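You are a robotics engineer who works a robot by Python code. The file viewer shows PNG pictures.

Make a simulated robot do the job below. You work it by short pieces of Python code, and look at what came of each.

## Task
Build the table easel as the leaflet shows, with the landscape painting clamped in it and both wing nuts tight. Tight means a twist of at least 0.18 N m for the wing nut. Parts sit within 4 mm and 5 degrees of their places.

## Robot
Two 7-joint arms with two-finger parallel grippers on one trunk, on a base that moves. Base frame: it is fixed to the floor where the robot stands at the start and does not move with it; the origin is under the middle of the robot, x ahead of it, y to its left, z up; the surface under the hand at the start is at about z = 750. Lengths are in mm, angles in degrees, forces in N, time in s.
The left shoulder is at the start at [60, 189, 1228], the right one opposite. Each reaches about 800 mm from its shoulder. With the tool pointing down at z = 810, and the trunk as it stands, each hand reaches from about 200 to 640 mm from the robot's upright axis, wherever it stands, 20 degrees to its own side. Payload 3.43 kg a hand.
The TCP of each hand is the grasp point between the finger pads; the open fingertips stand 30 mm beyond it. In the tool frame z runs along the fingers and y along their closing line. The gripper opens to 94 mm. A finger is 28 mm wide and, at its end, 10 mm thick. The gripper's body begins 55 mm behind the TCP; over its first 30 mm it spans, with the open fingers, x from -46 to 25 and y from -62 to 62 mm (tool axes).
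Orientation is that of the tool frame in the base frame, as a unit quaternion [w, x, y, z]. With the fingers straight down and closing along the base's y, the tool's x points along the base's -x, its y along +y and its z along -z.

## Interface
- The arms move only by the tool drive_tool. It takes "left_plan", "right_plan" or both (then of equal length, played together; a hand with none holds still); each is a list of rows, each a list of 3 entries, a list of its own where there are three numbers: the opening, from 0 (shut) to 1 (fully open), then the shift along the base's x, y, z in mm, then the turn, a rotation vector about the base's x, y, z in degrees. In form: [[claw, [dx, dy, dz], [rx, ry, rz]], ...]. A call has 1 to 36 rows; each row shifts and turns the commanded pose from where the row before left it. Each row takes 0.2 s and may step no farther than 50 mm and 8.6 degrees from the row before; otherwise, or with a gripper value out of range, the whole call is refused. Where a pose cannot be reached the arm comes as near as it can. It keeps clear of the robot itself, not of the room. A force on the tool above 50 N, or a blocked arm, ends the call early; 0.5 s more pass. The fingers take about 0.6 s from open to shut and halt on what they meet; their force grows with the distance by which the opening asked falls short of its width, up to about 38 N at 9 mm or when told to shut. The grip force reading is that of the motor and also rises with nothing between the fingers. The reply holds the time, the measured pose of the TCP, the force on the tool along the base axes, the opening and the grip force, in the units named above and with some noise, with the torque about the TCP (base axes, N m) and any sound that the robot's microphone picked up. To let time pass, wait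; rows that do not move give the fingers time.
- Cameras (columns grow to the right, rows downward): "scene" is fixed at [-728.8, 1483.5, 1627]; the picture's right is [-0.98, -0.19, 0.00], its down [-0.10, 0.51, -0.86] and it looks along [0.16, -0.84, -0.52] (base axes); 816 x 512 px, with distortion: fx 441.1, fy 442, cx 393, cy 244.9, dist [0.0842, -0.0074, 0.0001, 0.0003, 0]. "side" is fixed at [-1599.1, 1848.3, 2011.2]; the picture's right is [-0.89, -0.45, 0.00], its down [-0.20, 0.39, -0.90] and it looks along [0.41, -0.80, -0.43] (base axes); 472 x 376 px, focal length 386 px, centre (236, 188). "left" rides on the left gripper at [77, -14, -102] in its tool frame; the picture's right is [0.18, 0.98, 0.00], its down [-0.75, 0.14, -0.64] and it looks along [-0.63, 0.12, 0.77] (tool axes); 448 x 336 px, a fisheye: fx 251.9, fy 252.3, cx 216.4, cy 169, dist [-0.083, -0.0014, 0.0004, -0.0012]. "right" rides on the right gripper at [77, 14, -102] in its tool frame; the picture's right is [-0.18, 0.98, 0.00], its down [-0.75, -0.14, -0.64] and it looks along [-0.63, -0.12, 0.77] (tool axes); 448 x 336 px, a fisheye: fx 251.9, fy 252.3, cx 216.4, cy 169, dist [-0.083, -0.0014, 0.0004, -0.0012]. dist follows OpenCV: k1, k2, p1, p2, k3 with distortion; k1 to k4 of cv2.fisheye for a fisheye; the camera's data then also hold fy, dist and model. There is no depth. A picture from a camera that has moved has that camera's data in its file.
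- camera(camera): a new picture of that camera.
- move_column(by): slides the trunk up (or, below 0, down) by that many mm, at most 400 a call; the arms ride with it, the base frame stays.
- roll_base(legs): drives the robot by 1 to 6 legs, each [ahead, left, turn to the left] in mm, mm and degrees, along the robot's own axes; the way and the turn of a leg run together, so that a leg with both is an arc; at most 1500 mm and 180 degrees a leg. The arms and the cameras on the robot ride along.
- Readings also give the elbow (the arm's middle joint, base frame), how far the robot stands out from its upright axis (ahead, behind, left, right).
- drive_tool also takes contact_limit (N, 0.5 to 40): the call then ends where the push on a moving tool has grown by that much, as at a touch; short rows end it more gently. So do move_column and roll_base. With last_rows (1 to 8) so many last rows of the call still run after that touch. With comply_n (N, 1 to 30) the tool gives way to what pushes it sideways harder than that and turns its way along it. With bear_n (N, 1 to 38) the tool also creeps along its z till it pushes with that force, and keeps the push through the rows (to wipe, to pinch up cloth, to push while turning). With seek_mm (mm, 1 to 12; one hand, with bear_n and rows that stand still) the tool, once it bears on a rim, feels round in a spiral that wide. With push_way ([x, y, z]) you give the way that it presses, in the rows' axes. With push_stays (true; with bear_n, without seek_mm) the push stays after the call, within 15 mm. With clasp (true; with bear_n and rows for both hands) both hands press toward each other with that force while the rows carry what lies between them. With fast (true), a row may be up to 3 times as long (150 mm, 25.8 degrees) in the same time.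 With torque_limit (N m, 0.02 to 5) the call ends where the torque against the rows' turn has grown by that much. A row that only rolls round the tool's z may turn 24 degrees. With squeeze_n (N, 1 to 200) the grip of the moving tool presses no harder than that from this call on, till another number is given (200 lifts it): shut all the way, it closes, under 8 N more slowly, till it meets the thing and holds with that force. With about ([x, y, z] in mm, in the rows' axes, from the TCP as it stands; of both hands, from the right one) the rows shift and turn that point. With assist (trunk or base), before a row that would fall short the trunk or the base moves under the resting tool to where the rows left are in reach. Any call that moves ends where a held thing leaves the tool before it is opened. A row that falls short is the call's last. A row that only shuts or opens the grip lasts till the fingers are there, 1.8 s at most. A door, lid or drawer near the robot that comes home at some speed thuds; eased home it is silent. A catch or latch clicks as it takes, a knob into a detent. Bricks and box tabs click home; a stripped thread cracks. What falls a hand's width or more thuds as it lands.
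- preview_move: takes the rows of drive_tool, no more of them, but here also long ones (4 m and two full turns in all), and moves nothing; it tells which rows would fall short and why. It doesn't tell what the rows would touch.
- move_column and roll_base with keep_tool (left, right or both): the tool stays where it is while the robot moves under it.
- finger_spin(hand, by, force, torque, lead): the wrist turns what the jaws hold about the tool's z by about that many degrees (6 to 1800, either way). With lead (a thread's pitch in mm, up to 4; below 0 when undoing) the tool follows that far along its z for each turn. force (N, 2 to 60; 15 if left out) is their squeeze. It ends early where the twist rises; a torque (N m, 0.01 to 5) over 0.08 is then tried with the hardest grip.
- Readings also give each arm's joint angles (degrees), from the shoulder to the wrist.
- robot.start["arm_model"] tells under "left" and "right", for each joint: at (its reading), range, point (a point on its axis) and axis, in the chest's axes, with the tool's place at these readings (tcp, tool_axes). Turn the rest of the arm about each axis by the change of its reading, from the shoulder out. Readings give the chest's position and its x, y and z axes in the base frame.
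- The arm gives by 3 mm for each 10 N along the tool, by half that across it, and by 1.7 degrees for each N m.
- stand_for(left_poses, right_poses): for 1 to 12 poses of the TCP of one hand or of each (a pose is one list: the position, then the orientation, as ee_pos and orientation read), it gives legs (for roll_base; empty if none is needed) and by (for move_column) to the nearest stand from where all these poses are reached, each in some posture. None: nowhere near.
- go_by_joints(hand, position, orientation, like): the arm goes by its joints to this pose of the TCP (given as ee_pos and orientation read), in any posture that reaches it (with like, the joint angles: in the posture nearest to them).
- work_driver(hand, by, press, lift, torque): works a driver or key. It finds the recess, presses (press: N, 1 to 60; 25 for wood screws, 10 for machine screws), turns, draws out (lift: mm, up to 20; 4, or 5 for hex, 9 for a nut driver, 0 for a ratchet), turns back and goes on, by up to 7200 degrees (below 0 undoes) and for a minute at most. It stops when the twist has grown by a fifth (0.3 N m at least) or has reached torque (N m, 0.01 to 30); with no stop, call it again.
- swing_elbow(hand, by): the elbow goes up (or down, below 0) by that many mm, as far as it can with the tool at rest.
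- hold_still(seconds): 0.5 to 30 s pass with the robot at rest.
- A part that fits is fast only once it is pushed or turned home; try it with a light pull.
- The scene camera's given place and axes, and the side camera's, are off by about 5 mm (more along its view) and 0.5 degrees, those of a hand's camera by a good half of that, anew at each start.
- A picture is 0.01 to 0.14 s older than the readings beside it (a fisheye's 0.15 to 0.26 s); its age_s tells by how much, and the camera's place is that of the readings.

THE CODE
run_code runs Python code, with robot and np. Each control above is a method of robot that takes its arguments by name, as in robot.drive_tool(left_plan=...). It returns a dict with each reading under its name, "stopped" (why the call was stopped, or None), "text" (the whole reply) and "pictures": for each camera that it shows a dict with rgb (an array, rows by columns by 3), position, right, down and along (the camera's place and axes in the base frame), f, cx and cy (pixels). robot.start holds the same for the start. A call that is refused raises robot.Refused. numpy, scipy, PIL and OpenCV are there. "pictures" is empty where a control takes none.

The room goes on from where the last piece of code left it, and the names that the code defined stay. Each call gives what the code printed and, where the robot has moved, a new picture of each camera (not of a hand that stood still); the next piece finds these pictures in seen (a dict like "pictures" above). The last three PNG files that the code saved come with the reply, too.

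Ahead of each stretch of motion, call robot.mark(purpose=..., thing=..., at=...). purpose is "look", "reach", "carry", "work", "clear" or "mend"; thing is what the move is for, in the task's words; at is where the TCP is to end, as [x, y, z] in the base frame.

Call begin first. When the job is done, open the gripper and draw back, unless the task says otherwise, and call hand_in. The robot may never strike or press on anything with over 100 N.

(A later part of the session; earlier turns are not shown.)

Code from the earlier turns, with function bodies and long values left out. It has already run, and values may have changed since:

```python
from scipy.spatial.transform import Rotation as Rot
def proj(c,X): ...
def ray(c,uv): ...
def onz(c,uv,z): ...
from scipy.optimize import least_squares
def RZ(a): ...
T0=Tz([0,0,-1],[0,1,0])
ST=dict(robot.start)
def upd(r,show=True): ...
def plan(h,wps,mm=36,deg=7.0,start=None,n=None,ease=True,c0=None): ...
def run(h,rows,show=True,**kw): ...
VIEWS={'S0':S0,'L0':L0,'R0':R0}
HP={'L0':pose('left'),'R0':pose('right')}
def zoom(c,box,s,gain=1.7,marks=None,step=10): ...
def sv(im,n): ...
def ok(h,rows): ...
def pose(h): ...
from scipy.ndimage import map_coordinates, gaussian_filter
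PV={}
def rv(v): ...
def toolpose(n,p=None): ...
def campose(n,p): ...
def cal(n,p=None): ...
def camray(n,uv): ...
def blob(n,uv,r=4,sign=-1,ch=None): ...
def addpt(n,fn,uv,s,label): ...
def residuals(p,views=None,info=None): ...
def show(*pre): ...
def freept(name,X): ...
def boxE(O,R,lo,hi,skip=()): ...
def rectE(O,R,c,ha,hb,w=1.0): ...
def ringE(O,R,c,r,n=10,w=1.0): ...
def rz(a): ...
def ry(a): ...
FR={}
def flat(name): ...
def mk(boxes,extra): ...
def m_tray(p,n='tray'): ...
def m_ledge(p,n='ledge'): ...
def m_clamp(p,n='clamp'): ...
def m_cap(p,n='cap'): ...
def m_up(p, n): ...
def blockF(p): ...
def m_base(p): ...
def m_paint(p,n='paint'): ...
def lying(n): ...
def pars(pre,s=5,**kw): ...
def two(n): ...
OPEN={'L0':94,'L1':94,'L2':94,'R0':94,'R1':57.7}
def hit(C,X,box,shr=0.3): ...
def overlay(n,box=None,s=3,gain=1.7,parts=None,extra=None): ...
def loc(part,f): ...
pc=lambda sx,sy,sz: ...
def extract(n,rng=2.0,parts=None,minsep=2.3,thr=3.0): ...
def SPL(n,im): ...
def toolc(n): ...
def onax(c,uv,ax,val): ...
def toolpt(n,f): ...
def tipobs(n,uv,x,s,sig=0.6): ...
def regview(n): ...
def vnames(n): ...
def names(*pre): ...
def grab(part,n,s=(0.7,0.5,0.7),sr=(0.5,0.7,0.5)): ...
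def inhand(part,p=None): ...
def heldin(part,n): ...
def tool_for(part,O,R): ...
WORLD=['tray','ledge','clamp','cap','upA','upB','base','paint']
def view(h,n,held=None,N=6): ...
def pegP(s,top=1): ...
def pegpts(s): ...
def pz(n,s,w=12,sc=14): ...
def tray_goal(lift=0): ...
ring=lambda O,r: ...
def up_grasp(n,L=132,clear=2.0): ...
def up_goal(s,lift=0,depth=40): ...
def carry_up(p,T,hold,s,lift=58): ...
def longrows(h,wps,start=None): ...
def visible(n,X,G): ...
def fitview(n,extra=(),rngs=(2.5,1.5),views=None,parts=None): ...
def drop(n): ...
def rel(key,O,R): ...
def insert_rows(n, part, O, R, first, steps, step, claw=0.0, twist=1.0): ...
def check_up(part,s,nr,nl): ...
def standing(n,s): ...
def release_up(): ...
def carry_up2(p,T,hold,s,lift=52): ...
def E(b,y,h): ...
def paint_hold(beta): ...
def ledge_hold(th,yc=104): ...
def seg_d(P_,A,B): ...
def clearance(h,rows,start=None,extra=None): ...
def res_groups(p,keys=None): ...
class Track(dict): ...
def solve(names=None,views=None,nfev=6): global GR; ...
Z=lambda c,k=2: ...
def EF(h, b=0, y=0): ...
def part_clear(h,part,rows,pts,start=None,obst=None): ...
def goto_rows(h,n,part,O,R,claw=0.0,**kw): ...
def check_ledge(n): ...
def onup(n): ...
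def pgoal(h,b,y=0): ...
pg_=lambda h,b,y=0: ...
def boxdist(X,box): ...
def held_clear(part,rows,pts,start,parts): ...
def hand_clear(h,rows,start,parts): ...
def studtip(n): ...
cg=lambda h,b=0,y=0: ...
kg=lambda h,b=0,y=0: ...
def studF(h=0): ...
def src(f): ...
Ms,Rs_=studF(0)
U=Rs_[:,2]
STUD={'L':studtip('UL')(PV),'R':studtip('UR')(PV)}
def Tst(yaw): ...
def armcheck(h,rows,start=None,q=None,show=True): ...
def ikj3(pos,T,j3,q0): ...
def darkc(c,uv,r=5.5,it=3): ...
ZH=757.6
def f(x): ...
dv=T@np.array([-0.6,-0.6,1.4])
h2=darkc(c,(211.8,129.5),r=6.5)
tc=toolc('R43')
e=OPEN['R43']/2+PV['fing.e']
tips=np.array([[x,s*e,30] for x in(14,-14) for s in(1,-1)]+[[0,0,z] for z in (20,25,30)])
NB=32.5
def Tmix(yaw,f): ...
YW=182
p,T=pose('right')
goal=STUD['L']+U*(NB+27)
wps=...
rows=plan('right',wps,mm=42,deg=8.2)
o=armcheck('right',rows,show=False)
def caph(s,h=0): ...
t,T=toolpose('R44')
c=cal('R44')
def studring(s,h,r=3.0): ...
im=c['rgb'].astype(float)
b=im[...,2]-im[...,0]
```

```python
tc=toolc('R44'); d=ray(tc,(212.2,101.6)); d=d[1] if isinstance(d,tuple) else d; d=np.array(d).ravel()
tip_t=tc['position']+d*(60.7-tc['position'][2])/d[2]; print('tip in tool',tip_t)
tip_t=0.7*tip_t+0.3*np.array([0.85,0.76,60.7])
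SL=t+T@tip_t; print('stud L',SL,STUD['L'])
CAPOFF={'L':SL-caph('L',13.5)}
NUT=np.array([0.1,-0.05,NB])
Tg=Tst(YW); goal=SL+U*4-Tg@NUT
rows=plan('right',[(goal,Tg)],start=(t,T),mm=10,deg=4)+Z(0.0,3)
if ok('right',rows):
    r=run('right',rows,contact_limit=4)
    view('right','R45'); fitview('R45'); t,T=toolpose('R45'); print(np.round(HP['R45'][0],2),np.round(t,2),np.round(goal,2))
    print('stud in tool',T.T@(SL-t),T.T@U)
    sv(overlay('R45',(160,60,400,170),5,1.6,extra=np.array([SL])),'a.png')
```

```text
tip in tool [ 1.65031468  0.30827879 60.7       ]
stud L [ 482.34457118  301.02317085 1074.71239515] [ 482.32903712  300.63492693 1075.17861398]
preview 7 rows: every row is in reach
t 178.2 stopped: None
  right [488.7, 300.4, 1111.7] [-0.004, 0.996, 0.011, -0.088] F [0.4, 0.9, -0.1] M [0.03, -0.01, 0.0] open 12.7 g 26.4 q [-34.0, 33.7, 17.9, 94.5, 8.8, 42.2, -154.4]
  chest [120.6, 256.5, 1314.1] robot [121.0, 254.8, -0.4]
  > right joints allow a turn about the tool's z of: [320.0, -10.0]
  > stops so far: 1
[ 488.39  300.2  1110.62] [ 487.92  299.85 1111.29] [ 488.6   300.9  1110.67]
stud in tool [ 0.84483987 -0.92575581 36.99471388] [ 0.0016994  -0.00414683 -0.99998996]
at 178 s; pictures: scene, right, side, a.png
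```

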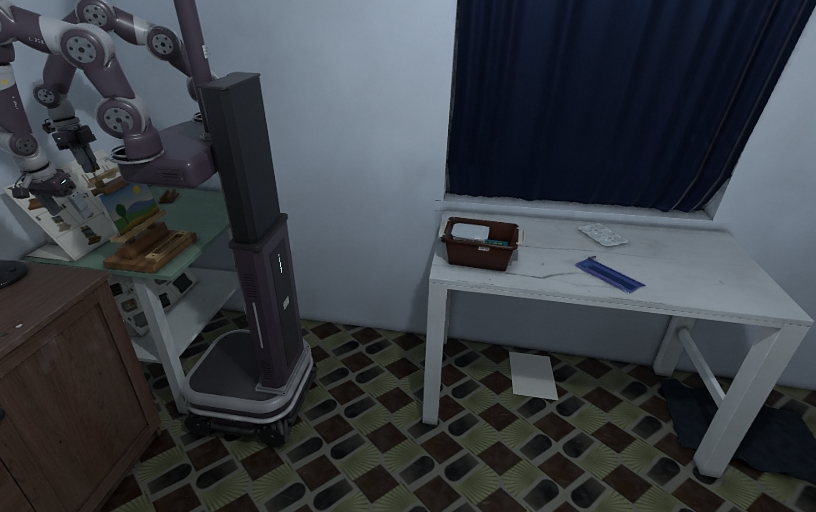

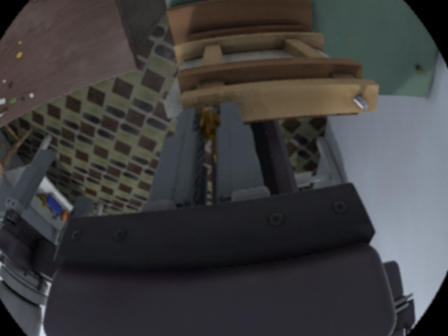

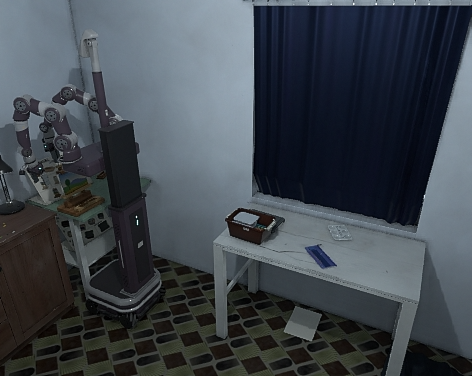

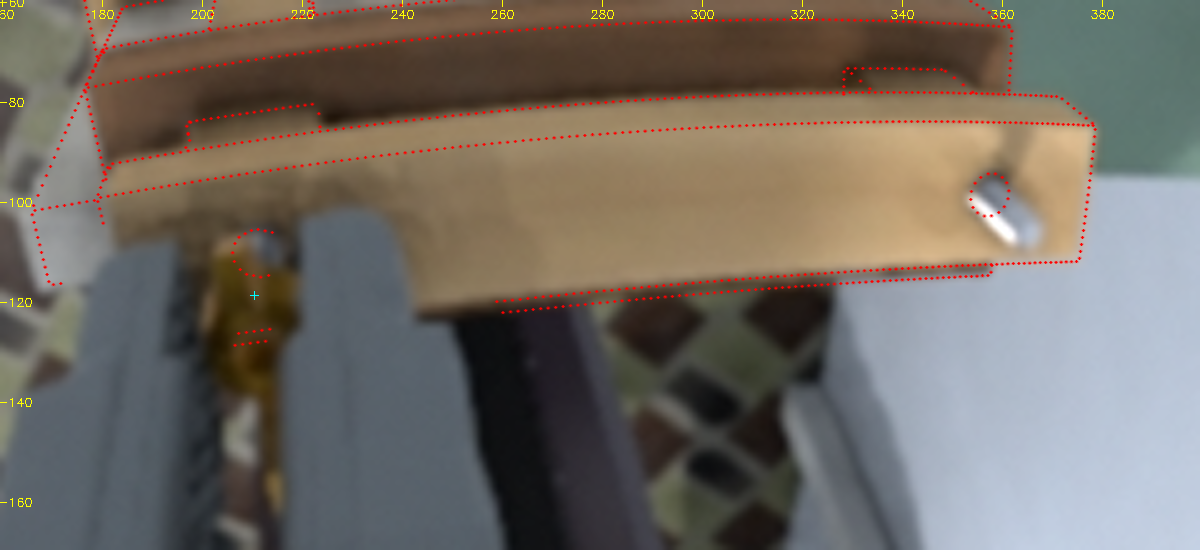

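```python
off=T.T@(SL-t)-NUT
rows=[[0.0,(T@np.array([off[0],off[1],1.5])).tolist(),[0,0,0]]]+[[0.0,(-U*1.0).tolist(),[0,0,0]] for i in range(9)]+Z(0.0,2)
r=run('right',rows,contact_limit=3)
upd(robot.hold_still(seconds=0.5),False); print('F',ST['right_mean force'],'in tool',np.round(T.T@ST['right_mean force'],2),ST['right_torque'])
view('right','R46'); fitview('R46'); t,T=toolpose('R46'); print(np.round(HP['R46'][0],2),np.round(t,2))
print('stud in tool',T.T@(SL-t),T.T@U)
sv(overlay('R46',(160,60,400,170),5,1.6,extra=np.array([SL])),'a.png')
sv(np.hstack([zoom(VIEWS[n],(190,95,235,170),10,2.2) for n in('R43','R45','R46')]),'b.png')
```

```text
t 180.8 stopped: None
  right [487.0, 301.9, 1099.9] [-0.004, 0.996, 0.011, -0.088] F [0.5, -0.9, -0.5] M [0.01, 0.0, -0.03] open 12.7 g 26.4 q [-34.2, 34.8, 18.6, 94.2, 9.1, 40.7, -154.6]
  chest [120.7, 256.5, 1314.1] robot [121.0, 254.8, -0.4]
  > right joints allow a turn about the tool's z of: [320.0, -10.0]
  > stops so far: 1
F [0.06, 0.25, -0.36] in tool [ 0.13 -0.24  0.35] [0.02, 0.01, -0.01]
[ 488.53  300.56 1100.12] [ 487.47  300.92 1100.84]
stud in tool [-0.52903852  0.05878792 26.62539389] [ 0.00116024 -0.00465603 -0.99998849]
at 181 s; pictures: scene, right, side, a.png, b.png
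```

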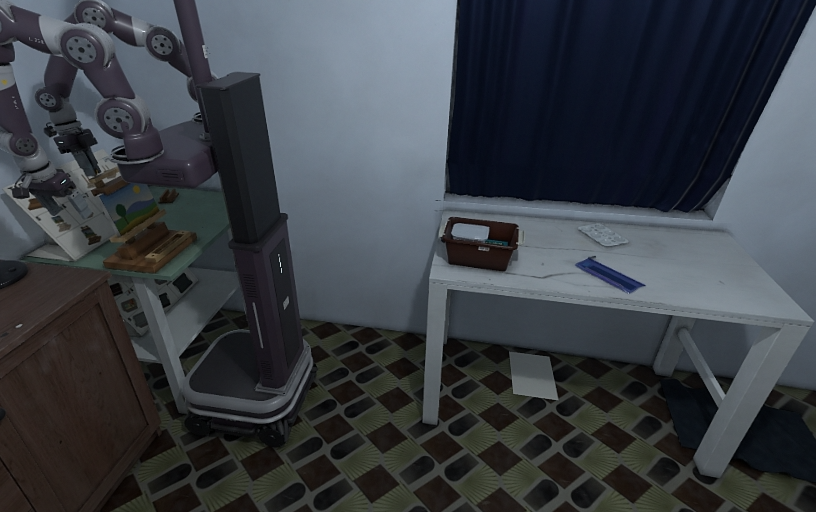

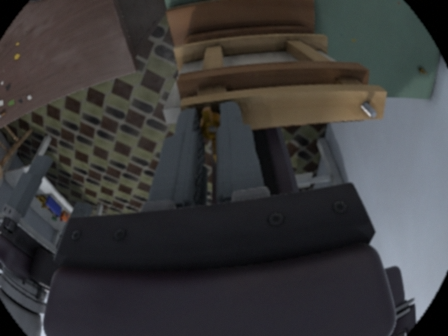

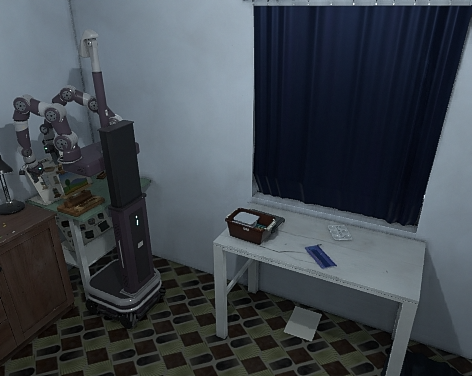

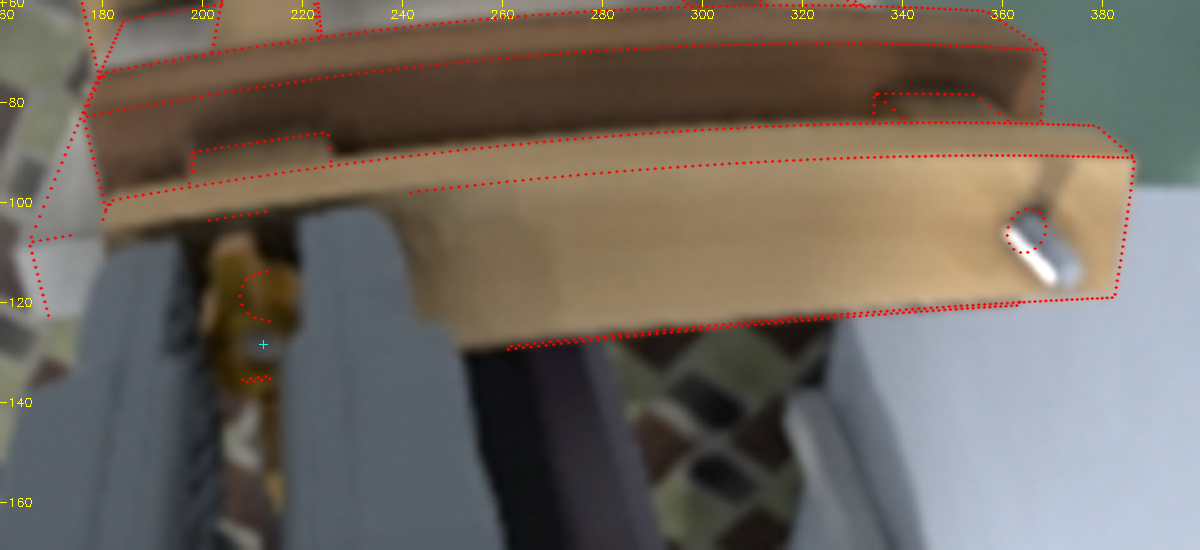

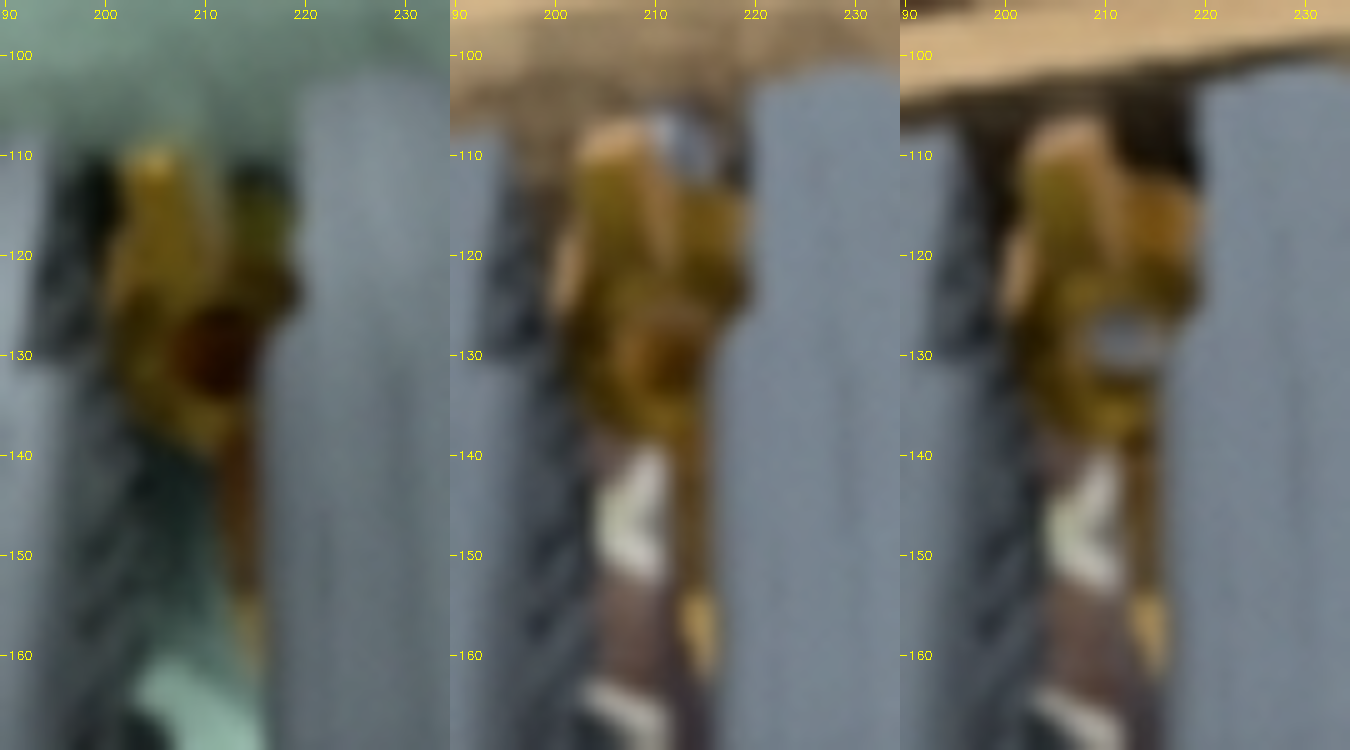

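```python
rows=[[0.0,(-U*0.8).tolist(),[0,0,0]] for i in range(11)]+Z(0.0,2)
r=run('right',rows,contact_limit=3)
upd(robot.hold_still(seconds=0.5),False); print('F',ST['right_mean force'],'in tool',np.round(T.T@ST['right_mean force'],2),ST['right_torque'])
view('right','R47'); fitview('R47'); t,T=toolpose('R47'); print(np.round(HP['R47'][0],2),np.round(t,2))
print('stud in tool',T.T@(SL-t),'cap top',T.T@(caph('L')-t))
sv(np.hstack([zoom(VIEWS[n],(190,95,235,170),10,2.2) for n in('R45','R46','R47')]),'b.png')
```

```text
t 182.9 stopped: stopped in row 6 (right hand): the force on the tool changed by as much as was asked; the commanded pose now lies on the row's line, as far along as the tool got
  right [487.5, 300.9, 1098.2] [-0.004, 0.996, 0.011, -0.088] F [0.8, 0.1, -0.3] M [0.0, -0.01, -0.02] open 12.7 g 26.2 q [-34.1, 35.0, 18.8, 94.2, 9.2, 40.5, -154.7]
  chest [120.7, 256.6, 1314.1] robot [121.0, 254.8, -0.4]
  > right joints allow a turn about the tool's z of: [320.0, -10.0]
  > stops so far: 1
  > stopped in row 6 (right hand): the force on the tool changed by as much as was asked; the commanded pose now lies on the row's line, as far along as the tool got
F [-0.15, 0.05, -0.43] in tool [-0.07 -0.05  0.45] [-0.02, 0.05, -0.01]
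[ 486.64  300.56 1097.2 ] [ 486.27  300.58 1098.52]
stud in tool [ 0.21558752 -0.29740598 24.1282692 ] cap top [-8.53986270e-01  1.00948412e-02  3.80185293e+01]
at 183 s; pictures: scene, side, b.png
```

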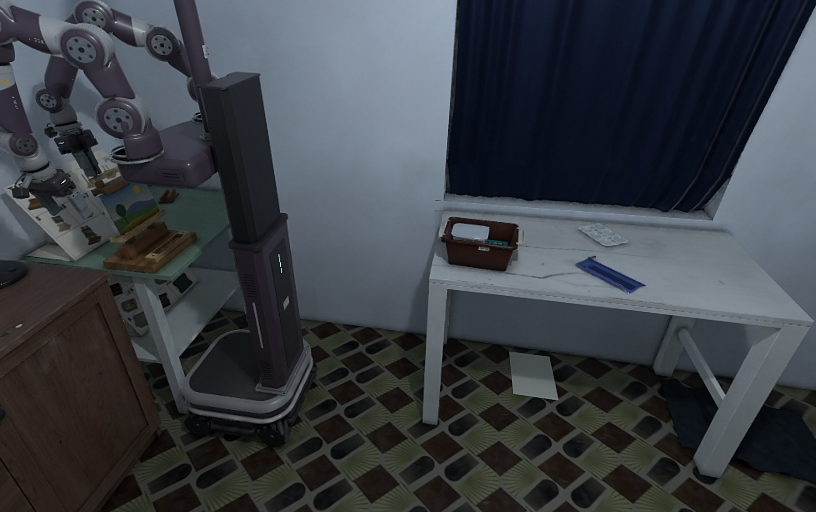

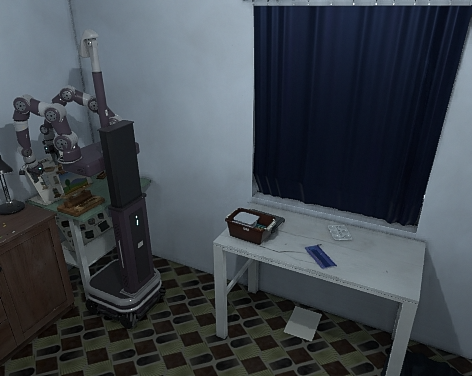

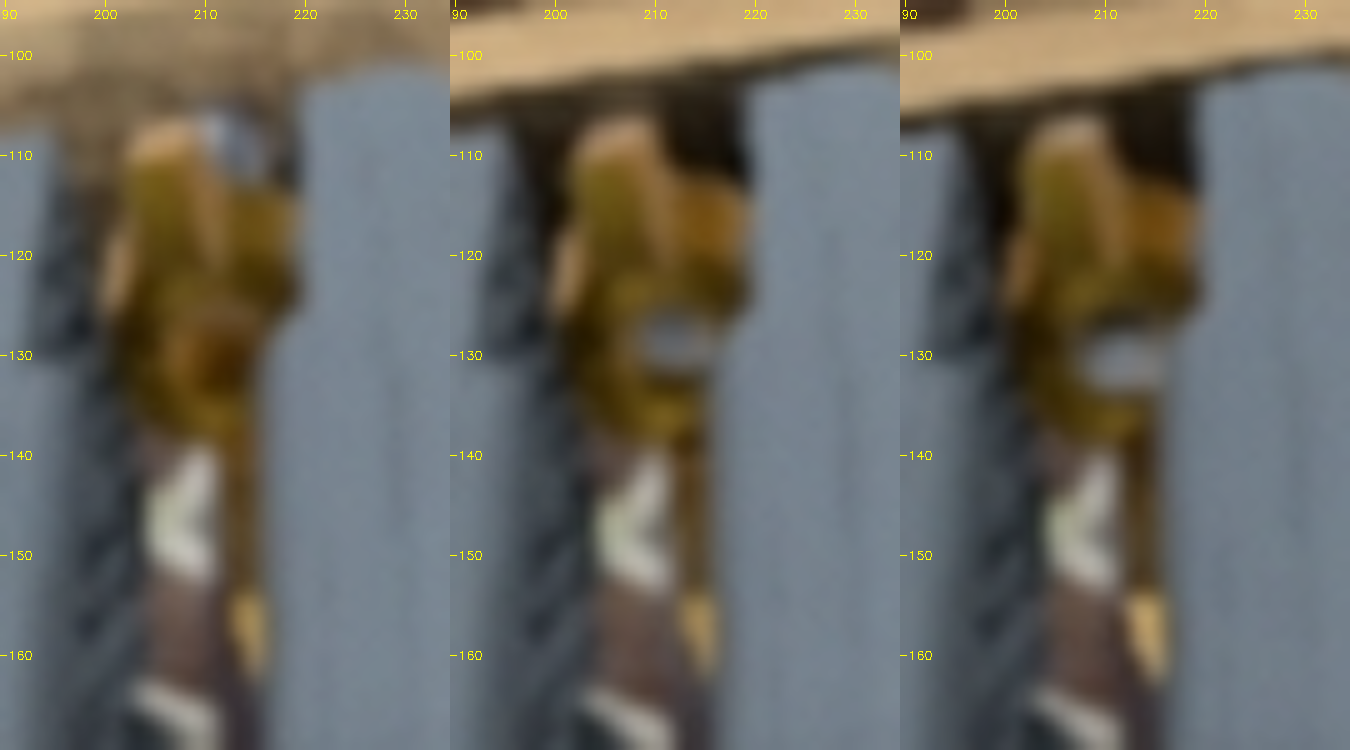

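```python
def rollrows(deg,claw,ax,step=24.0):
    n=int(np.ceil(abs(deg)/step+0.6)); w=np.ones(n); w[0]=0.7; w[-1]=0.7; w*=deg/w.sum()
    if np.abs(w).max()>step: w=np.ones(n)*deg/n
    return [[claw,[0,0,0],(ax*a).tolist()] for a in w]
AX=T[:,2].copy(); AX=(AX-U)/np.linalg.norm(AX-U); print(AX,T[:,2])
rows=Z(0.0,2)+rollrows(310,0.0,AX,23.5)+Z(0.0,2)
robot.mark(purpose='work',thing='wing nut',at=(t-U*4.5).tolist())
if ok('right',rows):
    r=run('right',rows,bear_n=3,torque_limit=0.12)
    print('F',ST['right_mean force'])
    view('right','R48'); fitview('R48'); t,T=toolpose('R48'); print(np.round(HP['R48'][0],2),np.round(t,2))
    print('stud in tool',T.T@(SL-t),'cap top',T.T@(caph('L')-t))
    sv(overlay('R48',s=2),'a.png')
    sv(np.hstack([zoom(VIEWS[n],(190,95,235,170),10,2.2) for n in('R46','R47','R48')]),'b.png')
```

```text
[-0.17268735  0.00382215 -0.98496927] [-0.1713054   0.00568401 -0.98520158]
preview 18 rows: every row is in reach
t 187.3 stopped: None
  right [485.8, 301.5, 1097.0] [-0.04, 0.898, 0.432, -0.08] F [0.1, -0.3, 2.7] M [-0.08, -0.02, 0.01] open 12.7 g 26.8 q [-34.2, 36.9, 15.5, 96.1, 9.3, 40.1, 155.2]
  chest [120.6, 256.5, 1314.1] robot [121.0, 254.8, -0.4]
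  > right joints allow a turn about the tool's z of: [10.0, -320.0]
  > stops so far: 1
F [0.56, -0.18, 2.47]
[ 486.72  301.76 1096.13] [ 485.79  301.4  1096.59]
stud in tool [ 0.02240356  0.57533476 22.13853089] cap top [-0.77517575 -0.06020167 36.03593464]
at 187 s; pictures: scene, right, side, a.png, b.png
```

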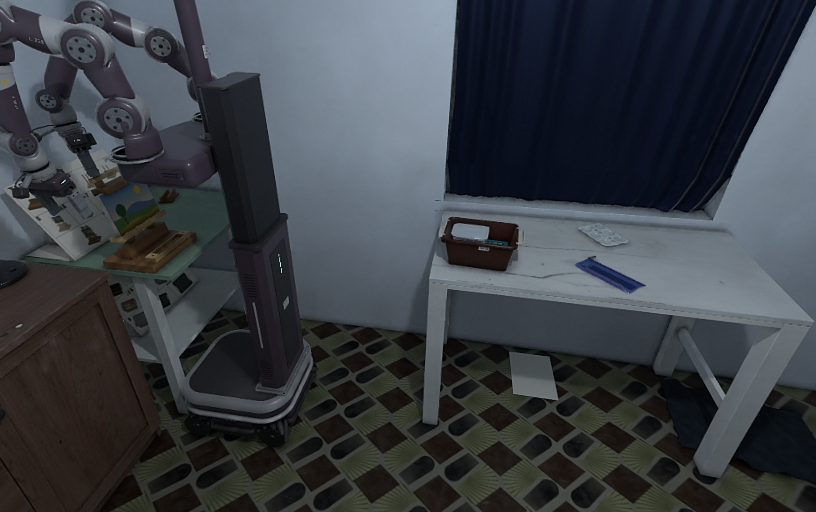

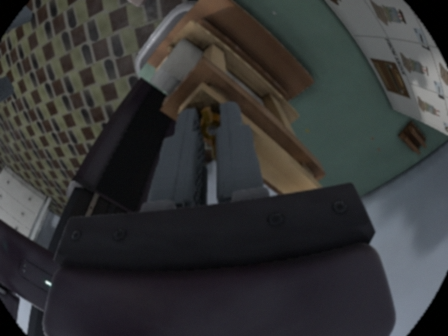

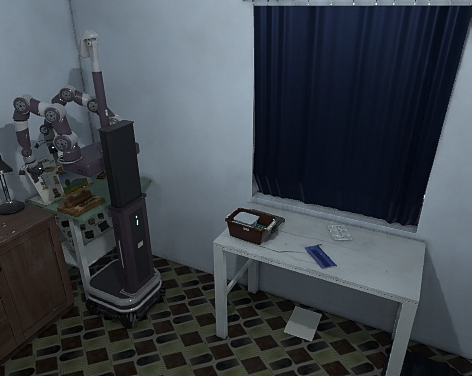

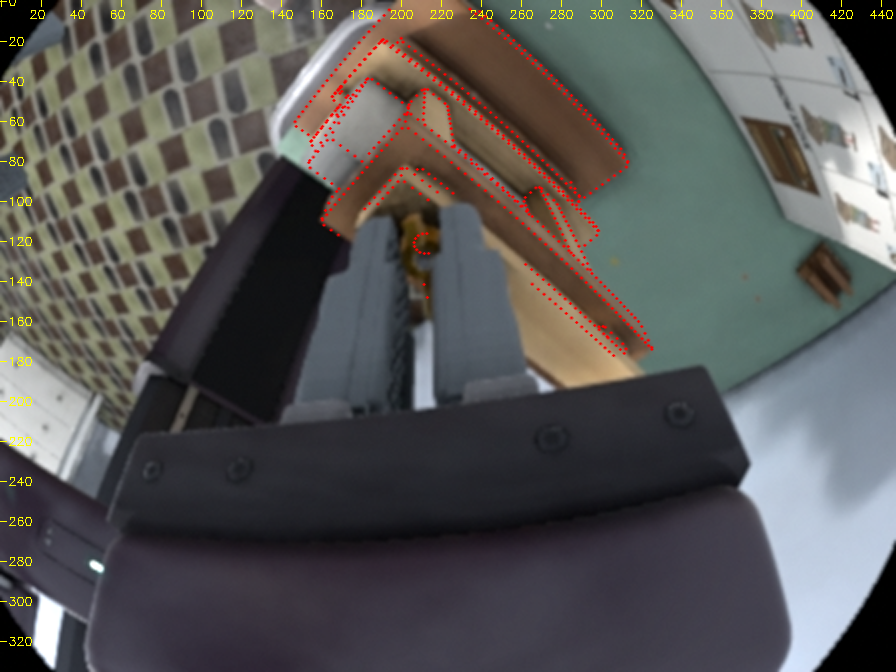

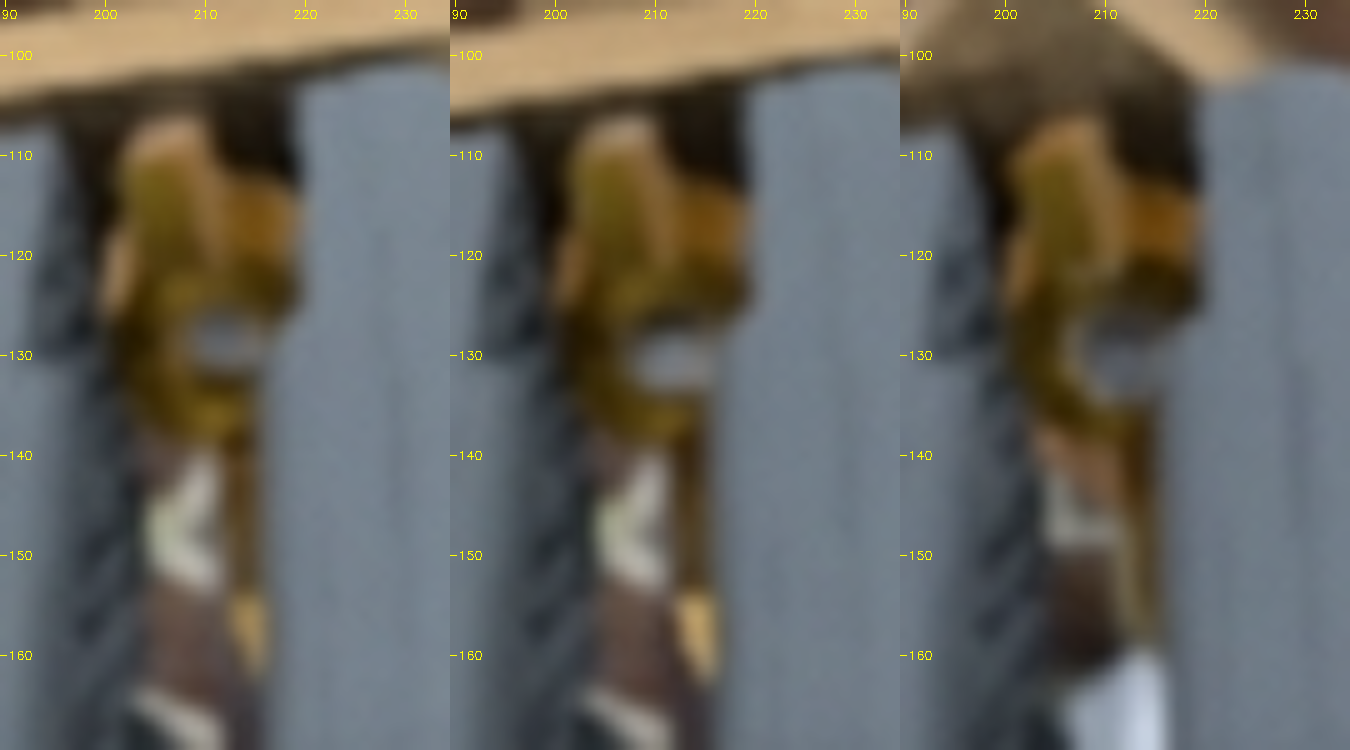

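```python
SUM={'L':310.,'R':0.}
def regrip(back=180,lift=0.7,shift=(0,0,0),OP=0.47):
    rows=[[0.0,(U*lift).tolist(),[0,0,0]],[OP,[0,0,0],[0,0,0]]]+rollrows(-back,OP,AX,23.9)
    rows[3][1]=[0,0,0]
    rows+=[[OP-0.1,list(shift),[0,0,0]],[0.0,[0,0,0],[0,0,0]]]
    return rows
def status(n,s='L',SS=None):
    view('right',n); fitview(n); t,T=toolpose(n); SS=SL if s=='L' else SR
    print(n,'sum',SUM[s],'stud in tool',np.round(T.T@(SS-t),2),'cap top',np.round(T.T@(caph(s)-t),2),'h',round((t-SS)@U,2),'raw h',round((HP[n][0]-SS)@U,2),'F',np.round(Rs_.T@ST['right_mean force'],2),'Mz',round(float(np.array(ST['right_torque'])@U),3))
    return t,T
rows=regrip()
if ok('right',rows):
    r=run('right',rows,contact_limit=None) if False else run('right',rows)
    if not r['stopped'] and 11.5<ST['right_opening']<14:
        r=run('right',rollrows(180,0.0,AX,23.9)+Z(0.0,2),bear_n=3,torque_limit=0.1); SUM['L']+=180
    t,T=status('R49')
    sv(np.hstack([zoom(VIEWS[n],(190,95,235,170),10,2.2) for n in('R47','R48','R49')]),'b.png')
```

```text
preview 13 rows: every row is in reach
t 191.5 stopped: None
  right [485.6, 301.0, 1097.4] [-0.079, -0.433, 0.897, 0.037] F [0.9, 1.5, 2.3] M [0.04, -0.04, 0.02] open 12.7 g 26.4 q [-34.4, 34.0, 20.9, 92.6, 8.5, 41.1, -24.1]
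  chest [120.6, 256.6, 1314.1] robot [121.0, 254.8, -0.4]
  > right joints allow a turn about the tool's z of: [190.0, -140.0]
  > stops so far: 1
t 193.9 stopped: None
  right [485.5, 301.0, 1096.8] [-0.039, 0.898, 0.431, -0.078] F [0.5, -0.1, 2.8] M [0.04, 0.02, 0.04] open 12.7 g 26.1 q [-34.2, 35.4, 18.3, 94.5, 9.1, 40.3, 155.5]
  chest [120.4, 256.6, 1314.1] robot [121.0, 254.8, -0.4]
  > right joints allow a turn about the tool's z of: [10.0, -320.0]
  > stops so far: 1
R49 sum 490.0 stud in tool [1.000e-02 5.900e-01 2.193e+01] cap top [-8.600e-01 -3.000e-02  3.582e+01] h 21.93 raw h 21.59 F [0.15 0.17 3.98] Mz 0.046
at 194 s; pictures: scene, side, b.png
```

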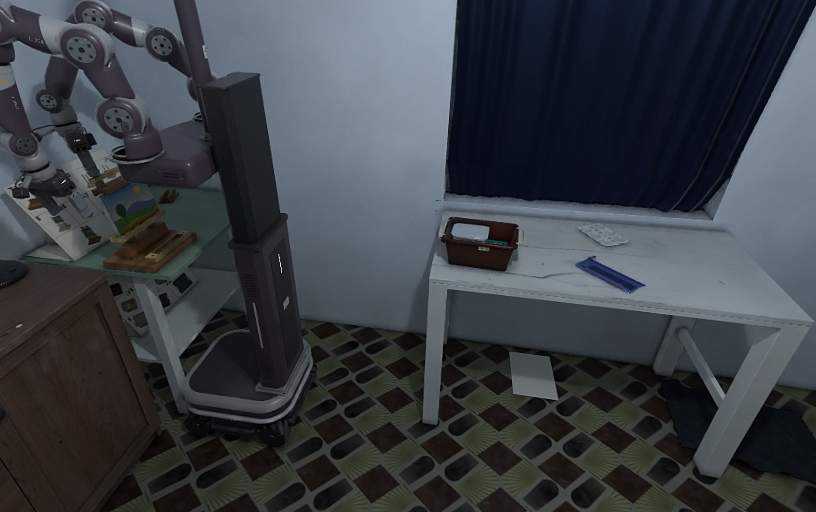

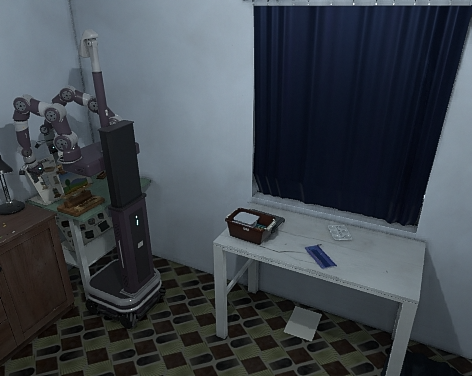

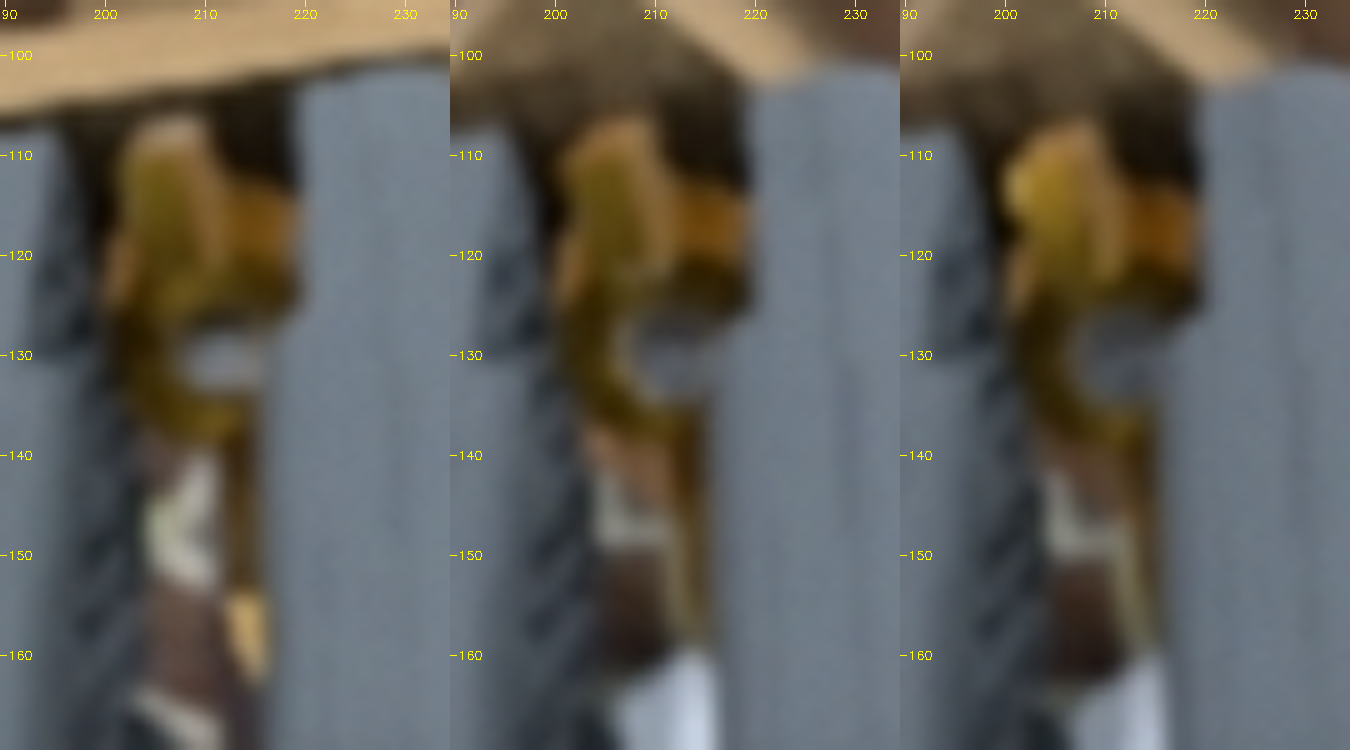

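```python
def reg(n0,n1,box,chan=None):
    A=VIEWS[n0]['rgb'].astype(float); B=VIEWS[n1]['rgb'].astype(float)
    yy,xx=np.mgrid[box[1]:box[3],box[0]:box[2]]
    a=A[yy,xx].reshape(-1,3)
    def f(x):
        b=np.stack([map_coordinates(B[...,i],[yy.ravel()+x[1],xx.ravel()+x[0]],order=3) for i in range(3)],1)
        return (b*x[2]+x[3]-a).ravel()
    r=least_squares(f,[0,0,1,0],diff_step=None,x_scale=[1,1,.1,5],loss='soft_l1',f_scale=2); return np.round(r.x,2)
for nm,box in dict(hubedge=(212,108,218,118),hubtop=(212,117,219,125),hubfar=(205,133,211,142),stud=(205,126,215,137),cap=(185,80,235,100),cap2=(262,135,300,185),clamp=(165,55,215,95),finger=(220,95,245,128),leaf=(365,50,410,110)).items():
    print(nm,reg('R48','R49',box),reg('R47','R48',box) if nm in('hubedge','hubtop','hubfar','stud') else '')
sv(np.hstack([zoom(VIEWS[n],(195,100,230,145),14,2.4) for n in('R47','R48','R49')]),'b.png')
```

```text
hubedge [-0.14  0.29  1.05  0.97] [-0.03  0.13  1.03 -0.75]
hubtop [-0.01  0.42  1.04  0.85] [ 0.13 -0.61  0.97  3.12]
hubfar [-0.62  0.23  1.3  -0.73] [0.56 0.81 0.87 1.58]
stud [ 0.62  0.16  1.28 -5.34] [-0.97  0.69  1.09 -0.27]
cap [-0.16  0.18  1.02  0.46] 
cap2 [0.4  0.46 1.03 0.04] 
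clamp [0.14 0.31 1.02 0.3 ] 
finger [0.02 0.14 1.02 0.94] 
leaf [0.29 0.71 1.03 0.59]
at 194 s; pictures: b.png
```

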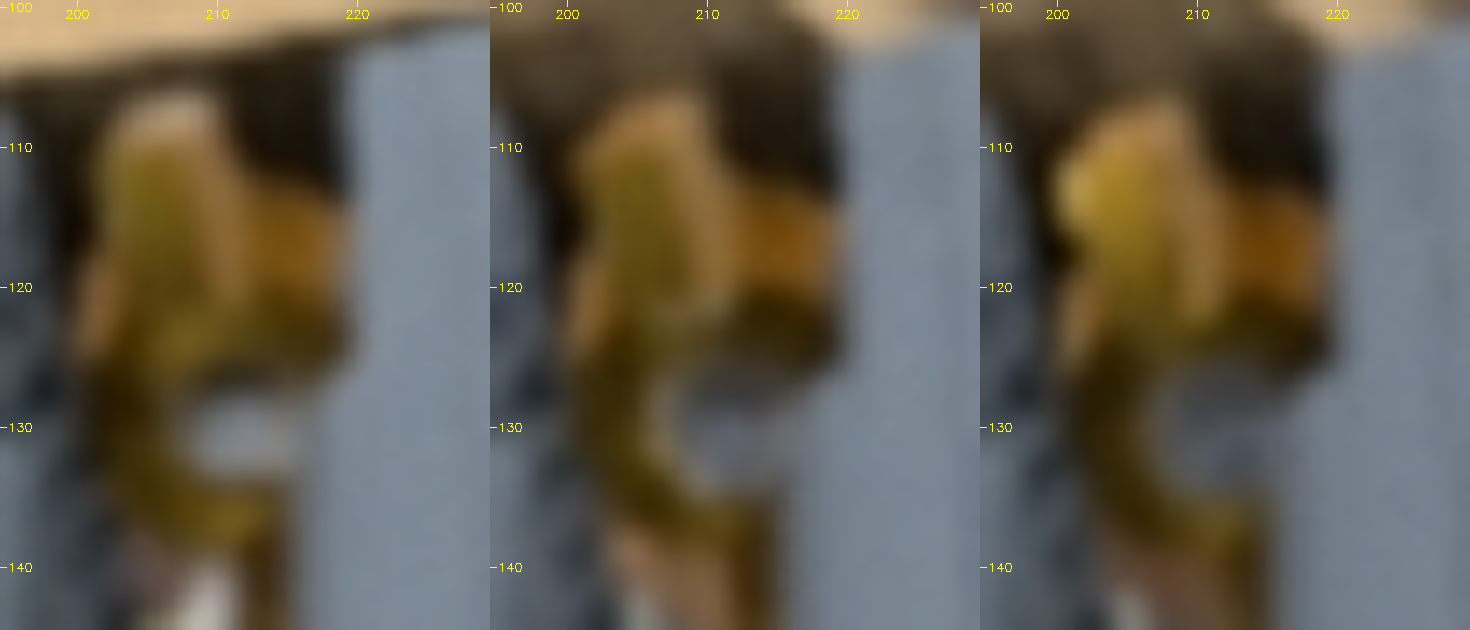

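```python
def cycle(n,s='L',bear=5,lift=0.9,tl=0.1,step=23.9,deg=180,back=180,pic=True):
    rows=regrip(back=back,lift=lift)
    if not ok('right',rows): return
    r=run('right',rows[:-1],show=False)
    if pic: view('right',n+'o',N=4)
    if r['stopped']: print(r['text']); return r
    r=run('right',rows[-1:],show=False)
    print('open',ST['right_opening'],'F',ST['right_contact_force'])
    if r['stopped'] or not 11.0<ST['right_opening']<14.5: print(r['text']); return r
    j0=ST['right_joint angles'][6]
    r=run('right',rollrows(deg,0.0,AX,step)+Z(0.0,2),bear_n=bear,torque_limit=tl); SUM[s]+=ST['right_joint angles'][6]-j0
    status(n,s); return r
r=cycle('R50')
for nm,box in dict(hubedge=(212,108,218,118),hubtop=(212,117,219,125),stud=(205,126,215,137),cap=(185,80,235,100),clamp=(165,55,215,95)).items():
    print(nm,reg('R48','R50',box))
sv(np.hstack([zoom(VIEWS[n],(195,100,230,145),14,2.4) for n in('R48','R49','R50')]),'b.png')
sv(zoom(VIEWS['R50o'],(165,85,265,175),10,2.0),'a.png')
```

```text
preview 13 rows: every row is in reach
open 12.7 F [0.6, 0.8, 1.6]
t 200.9 stopped: None
  right [485.6, 302.3, 1097.3] [-0.04, 0.897, 0.433, -0.078] F [0.2, -1.3, 3.3] M [0.02, -0.05, 0.02] open 12.7 g 25.7 q [-34.4, 34.3, 20.3, 93.2, 9.1, 40.6, 155.4]
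  chest [120.6, 256.4, 1314.1] robot [121.0, 254.8, -0.4]
  > right joints allow a turn about the tool's z of: [10.0, -320.0]
  > stops so far: 1
R50 sum 669.3 stud in tool [ 0.21  0.84 22.63] cap top [-0.68  0.23 36.53] h 22.63 raw h 22.86 F [-0.28 -0.01  4.18] Mz 0.023
hubedge [-0.86 -1.52  1.04 -0.7 ]
hubtop [-0.59 -1.64  0.98  2.22]
stud [-0.17 -1.11  0.67 12.25]
cap [ 0.06 -1.06  0.97  1.04]
clamp [ 0.67 -0.6   1.02 -0.65]
at 201 s; pictures: scene, side, b.png, a.png
```

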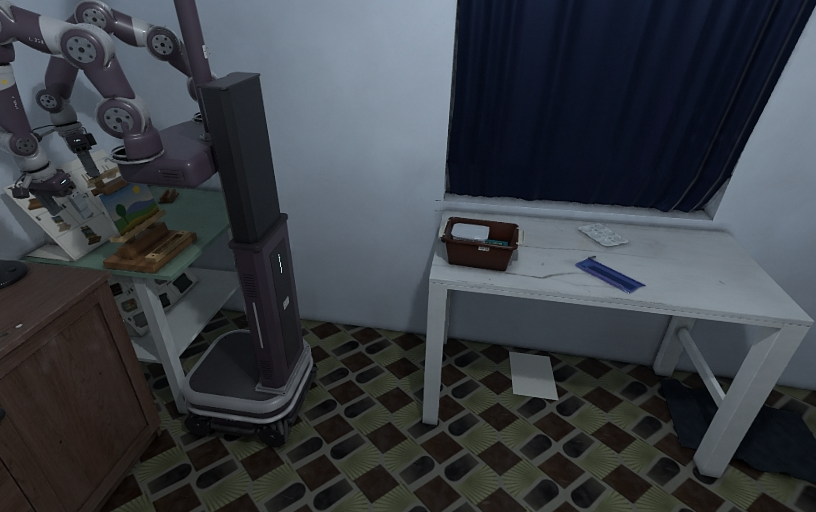

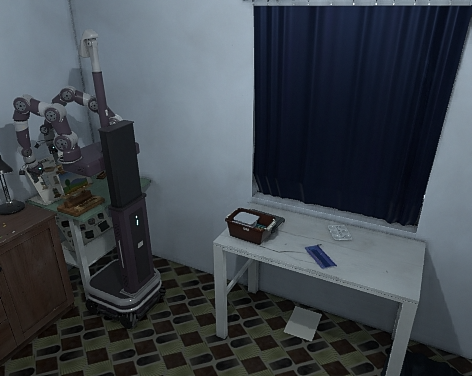

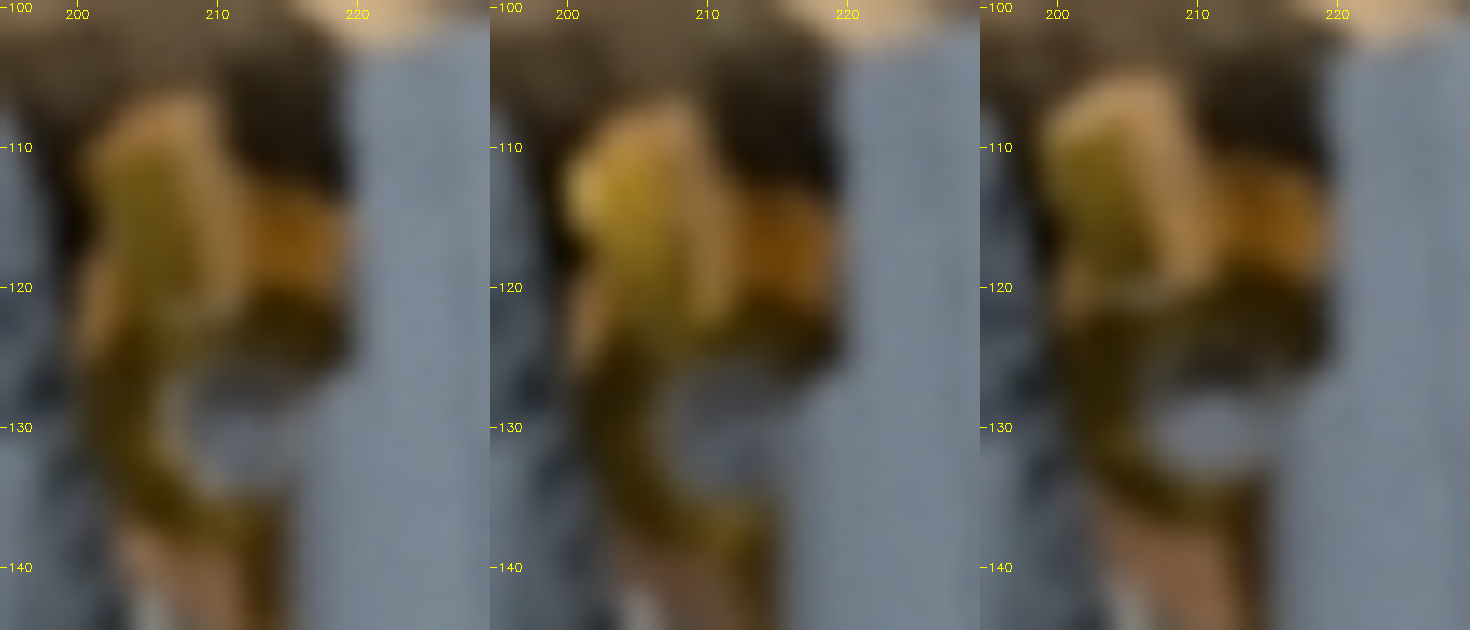

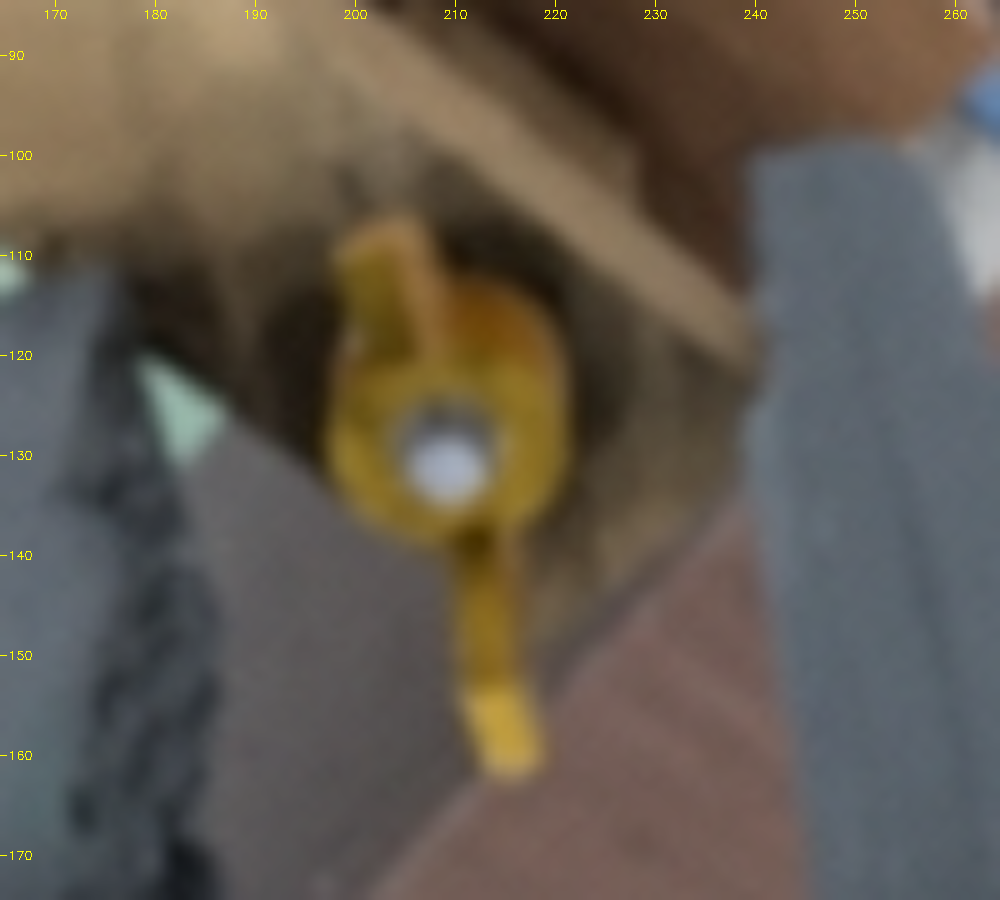

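```python
def nutfit(n,u0=(209.4,128.7),show=True):
    c=VIEWS[n]; im=c['rgb'].astype(float); b=im[...,2]-0.5*(im[...,0]+im[...,1])*0.75
    # stud tip: bright bluish blob
    u=np.array(u0,float)+[0,2]
    B=im[...,2]
    for _ in range(4):
        yy,xx=np.mgrid[int(u[1])-7:int(u[1])+8,int(u[0])-7:int(u[0])+8]; d=np.hypot(xx-u[0],yy-u[1]); v=B[yy,xx]
        w=np.clip(v-(0.55*v[d<5].max()+0.45*np.median(v[(d>5.5)&(d<7)])),0,None)*(d<5.5); u=np.array([(w*xx).sum(),(w*yy).sum()])/w.sum()
    return u
u=nutfit('R50o'); print(u)
def intool(n,uv,z):
    tc=toolc(n); d=ray(tc,uv); d=d[1] if isinstance(d,tuple) else d; d=np.array(d).ravel(); return tc['position']+d*(z-tc['position'][2])/d[2]
fitview('R50o'); to,To=toolpose('R50o'); zz=(To.T@(SL-to)); print('model stud in tool',zz)
X=intool('R50o',u,zz[2]); print('seen stud in tool',X,'hub top (same x)',intool('R50o',(209.4,128.7),zz[2]+2.4))
corr=To@np.array([X[0],X[1],0]); print(corr)
def cycle(n,s='L',bear=4,lift=0.7,tl=0.1,step=23.9,deg=180,back=180,shift=(0,0,0)):
    rows=regrip(back=back,lift=lift,shift=shift)
    if not ok('right',rows): return
    r=run('right',rows[:-1],show=False)
    view('right',n+'o',N=4)
    if r['stopped']: print(r['text']); return r
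    r=run('right',rows[-1:],show=False)
    print('open',ST['right_opening'],'F',ST['right_contact_force'])
    if r['stopped'] or not 11.0<ST['right_opening']<14.5: print(r['text']); return r
    j0=ST['right_joint angles'][6]
    r=run('right',rollrows(deg,0.0,AX,step)+Z(0.0,2),bear_n=bear,torque_limit=tl); SUM[s]+=ST['right_joint angles'][6]-j0
    status(n,s); return r
r=cycle('R51',lift=0.5,shift=(corr*0.8).tolist())
for nm,box in dict(hubedge=(212,108,218,118),hubtop=(212,117,219,125),stud=(205,126,215,137),cap=(185,80,235,100)).items():
    print(nm,reg('R49','R51',box))
print(nutfit('R51o'),reg('R50o','R51o',(195,116,203,140)),reg('R50o','R51o',(216,112,225,140)))
sv(np.hstack([zoom(VIEWS[n],(190,100,230,150),14,2.0) for n in('R50o','R51o')]),'a.png')
```

```text
[209.44611284 131.38676144]
model stud in tool [-0.8145402  -1.5251787  22.94200925]
seen stud in tool [-0.19590362 -1.41092816 22.94200925] hub top (same x) [ 0.22236778 -1.394388   25.34200925]
[ 1.20733715 -0.72625562 -0.20972906]
preview 13 rows: every row is in reach
open 13.1 F [-0.6, 0.9, 0.2]
t 207.6 stopped: None
  right [486.5, 301.6, 1095.0] [-0.04, 0.898, 0.431, -0.077] F [0.3, -0.1, 3.8] M [-0.07, 0.08, 0.01] open 12.4 g 24.2 q [-34.2, 33.9, 21.9, 92.0, 9.1, 40.7, 155.6]
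  chest [120.4, 256.5, 1314.1] robot [121.0, 254.8, -0.4]
  > right joints allow a turn about the tool's z of: [10.0, -320.0]
  > stops so far: 1
R51 sum 849.1999999999999 stud in tool [-0.27 -0.65 19.35] cap top [-1.11 -1.22 33.25] h 19.35 raw h 20.29 F [-0.12 -0.38  3.46] Mz -0.002
hubedge [-0.71 -0.22  0.95 -0.8 ]
hubtop [-0.98 -0.79  0.91  1.86]
stud [-0.37  0.22  0.86  2.63]
cap [-0.72 -0.43  0.92  1.16]
[214.27958777 133.11394614] [ 4.5   1.53  1.03 -0.12] [5.14 1.07 0.95 2.83]
at 208 s; pictures: scene, side, a.png
```

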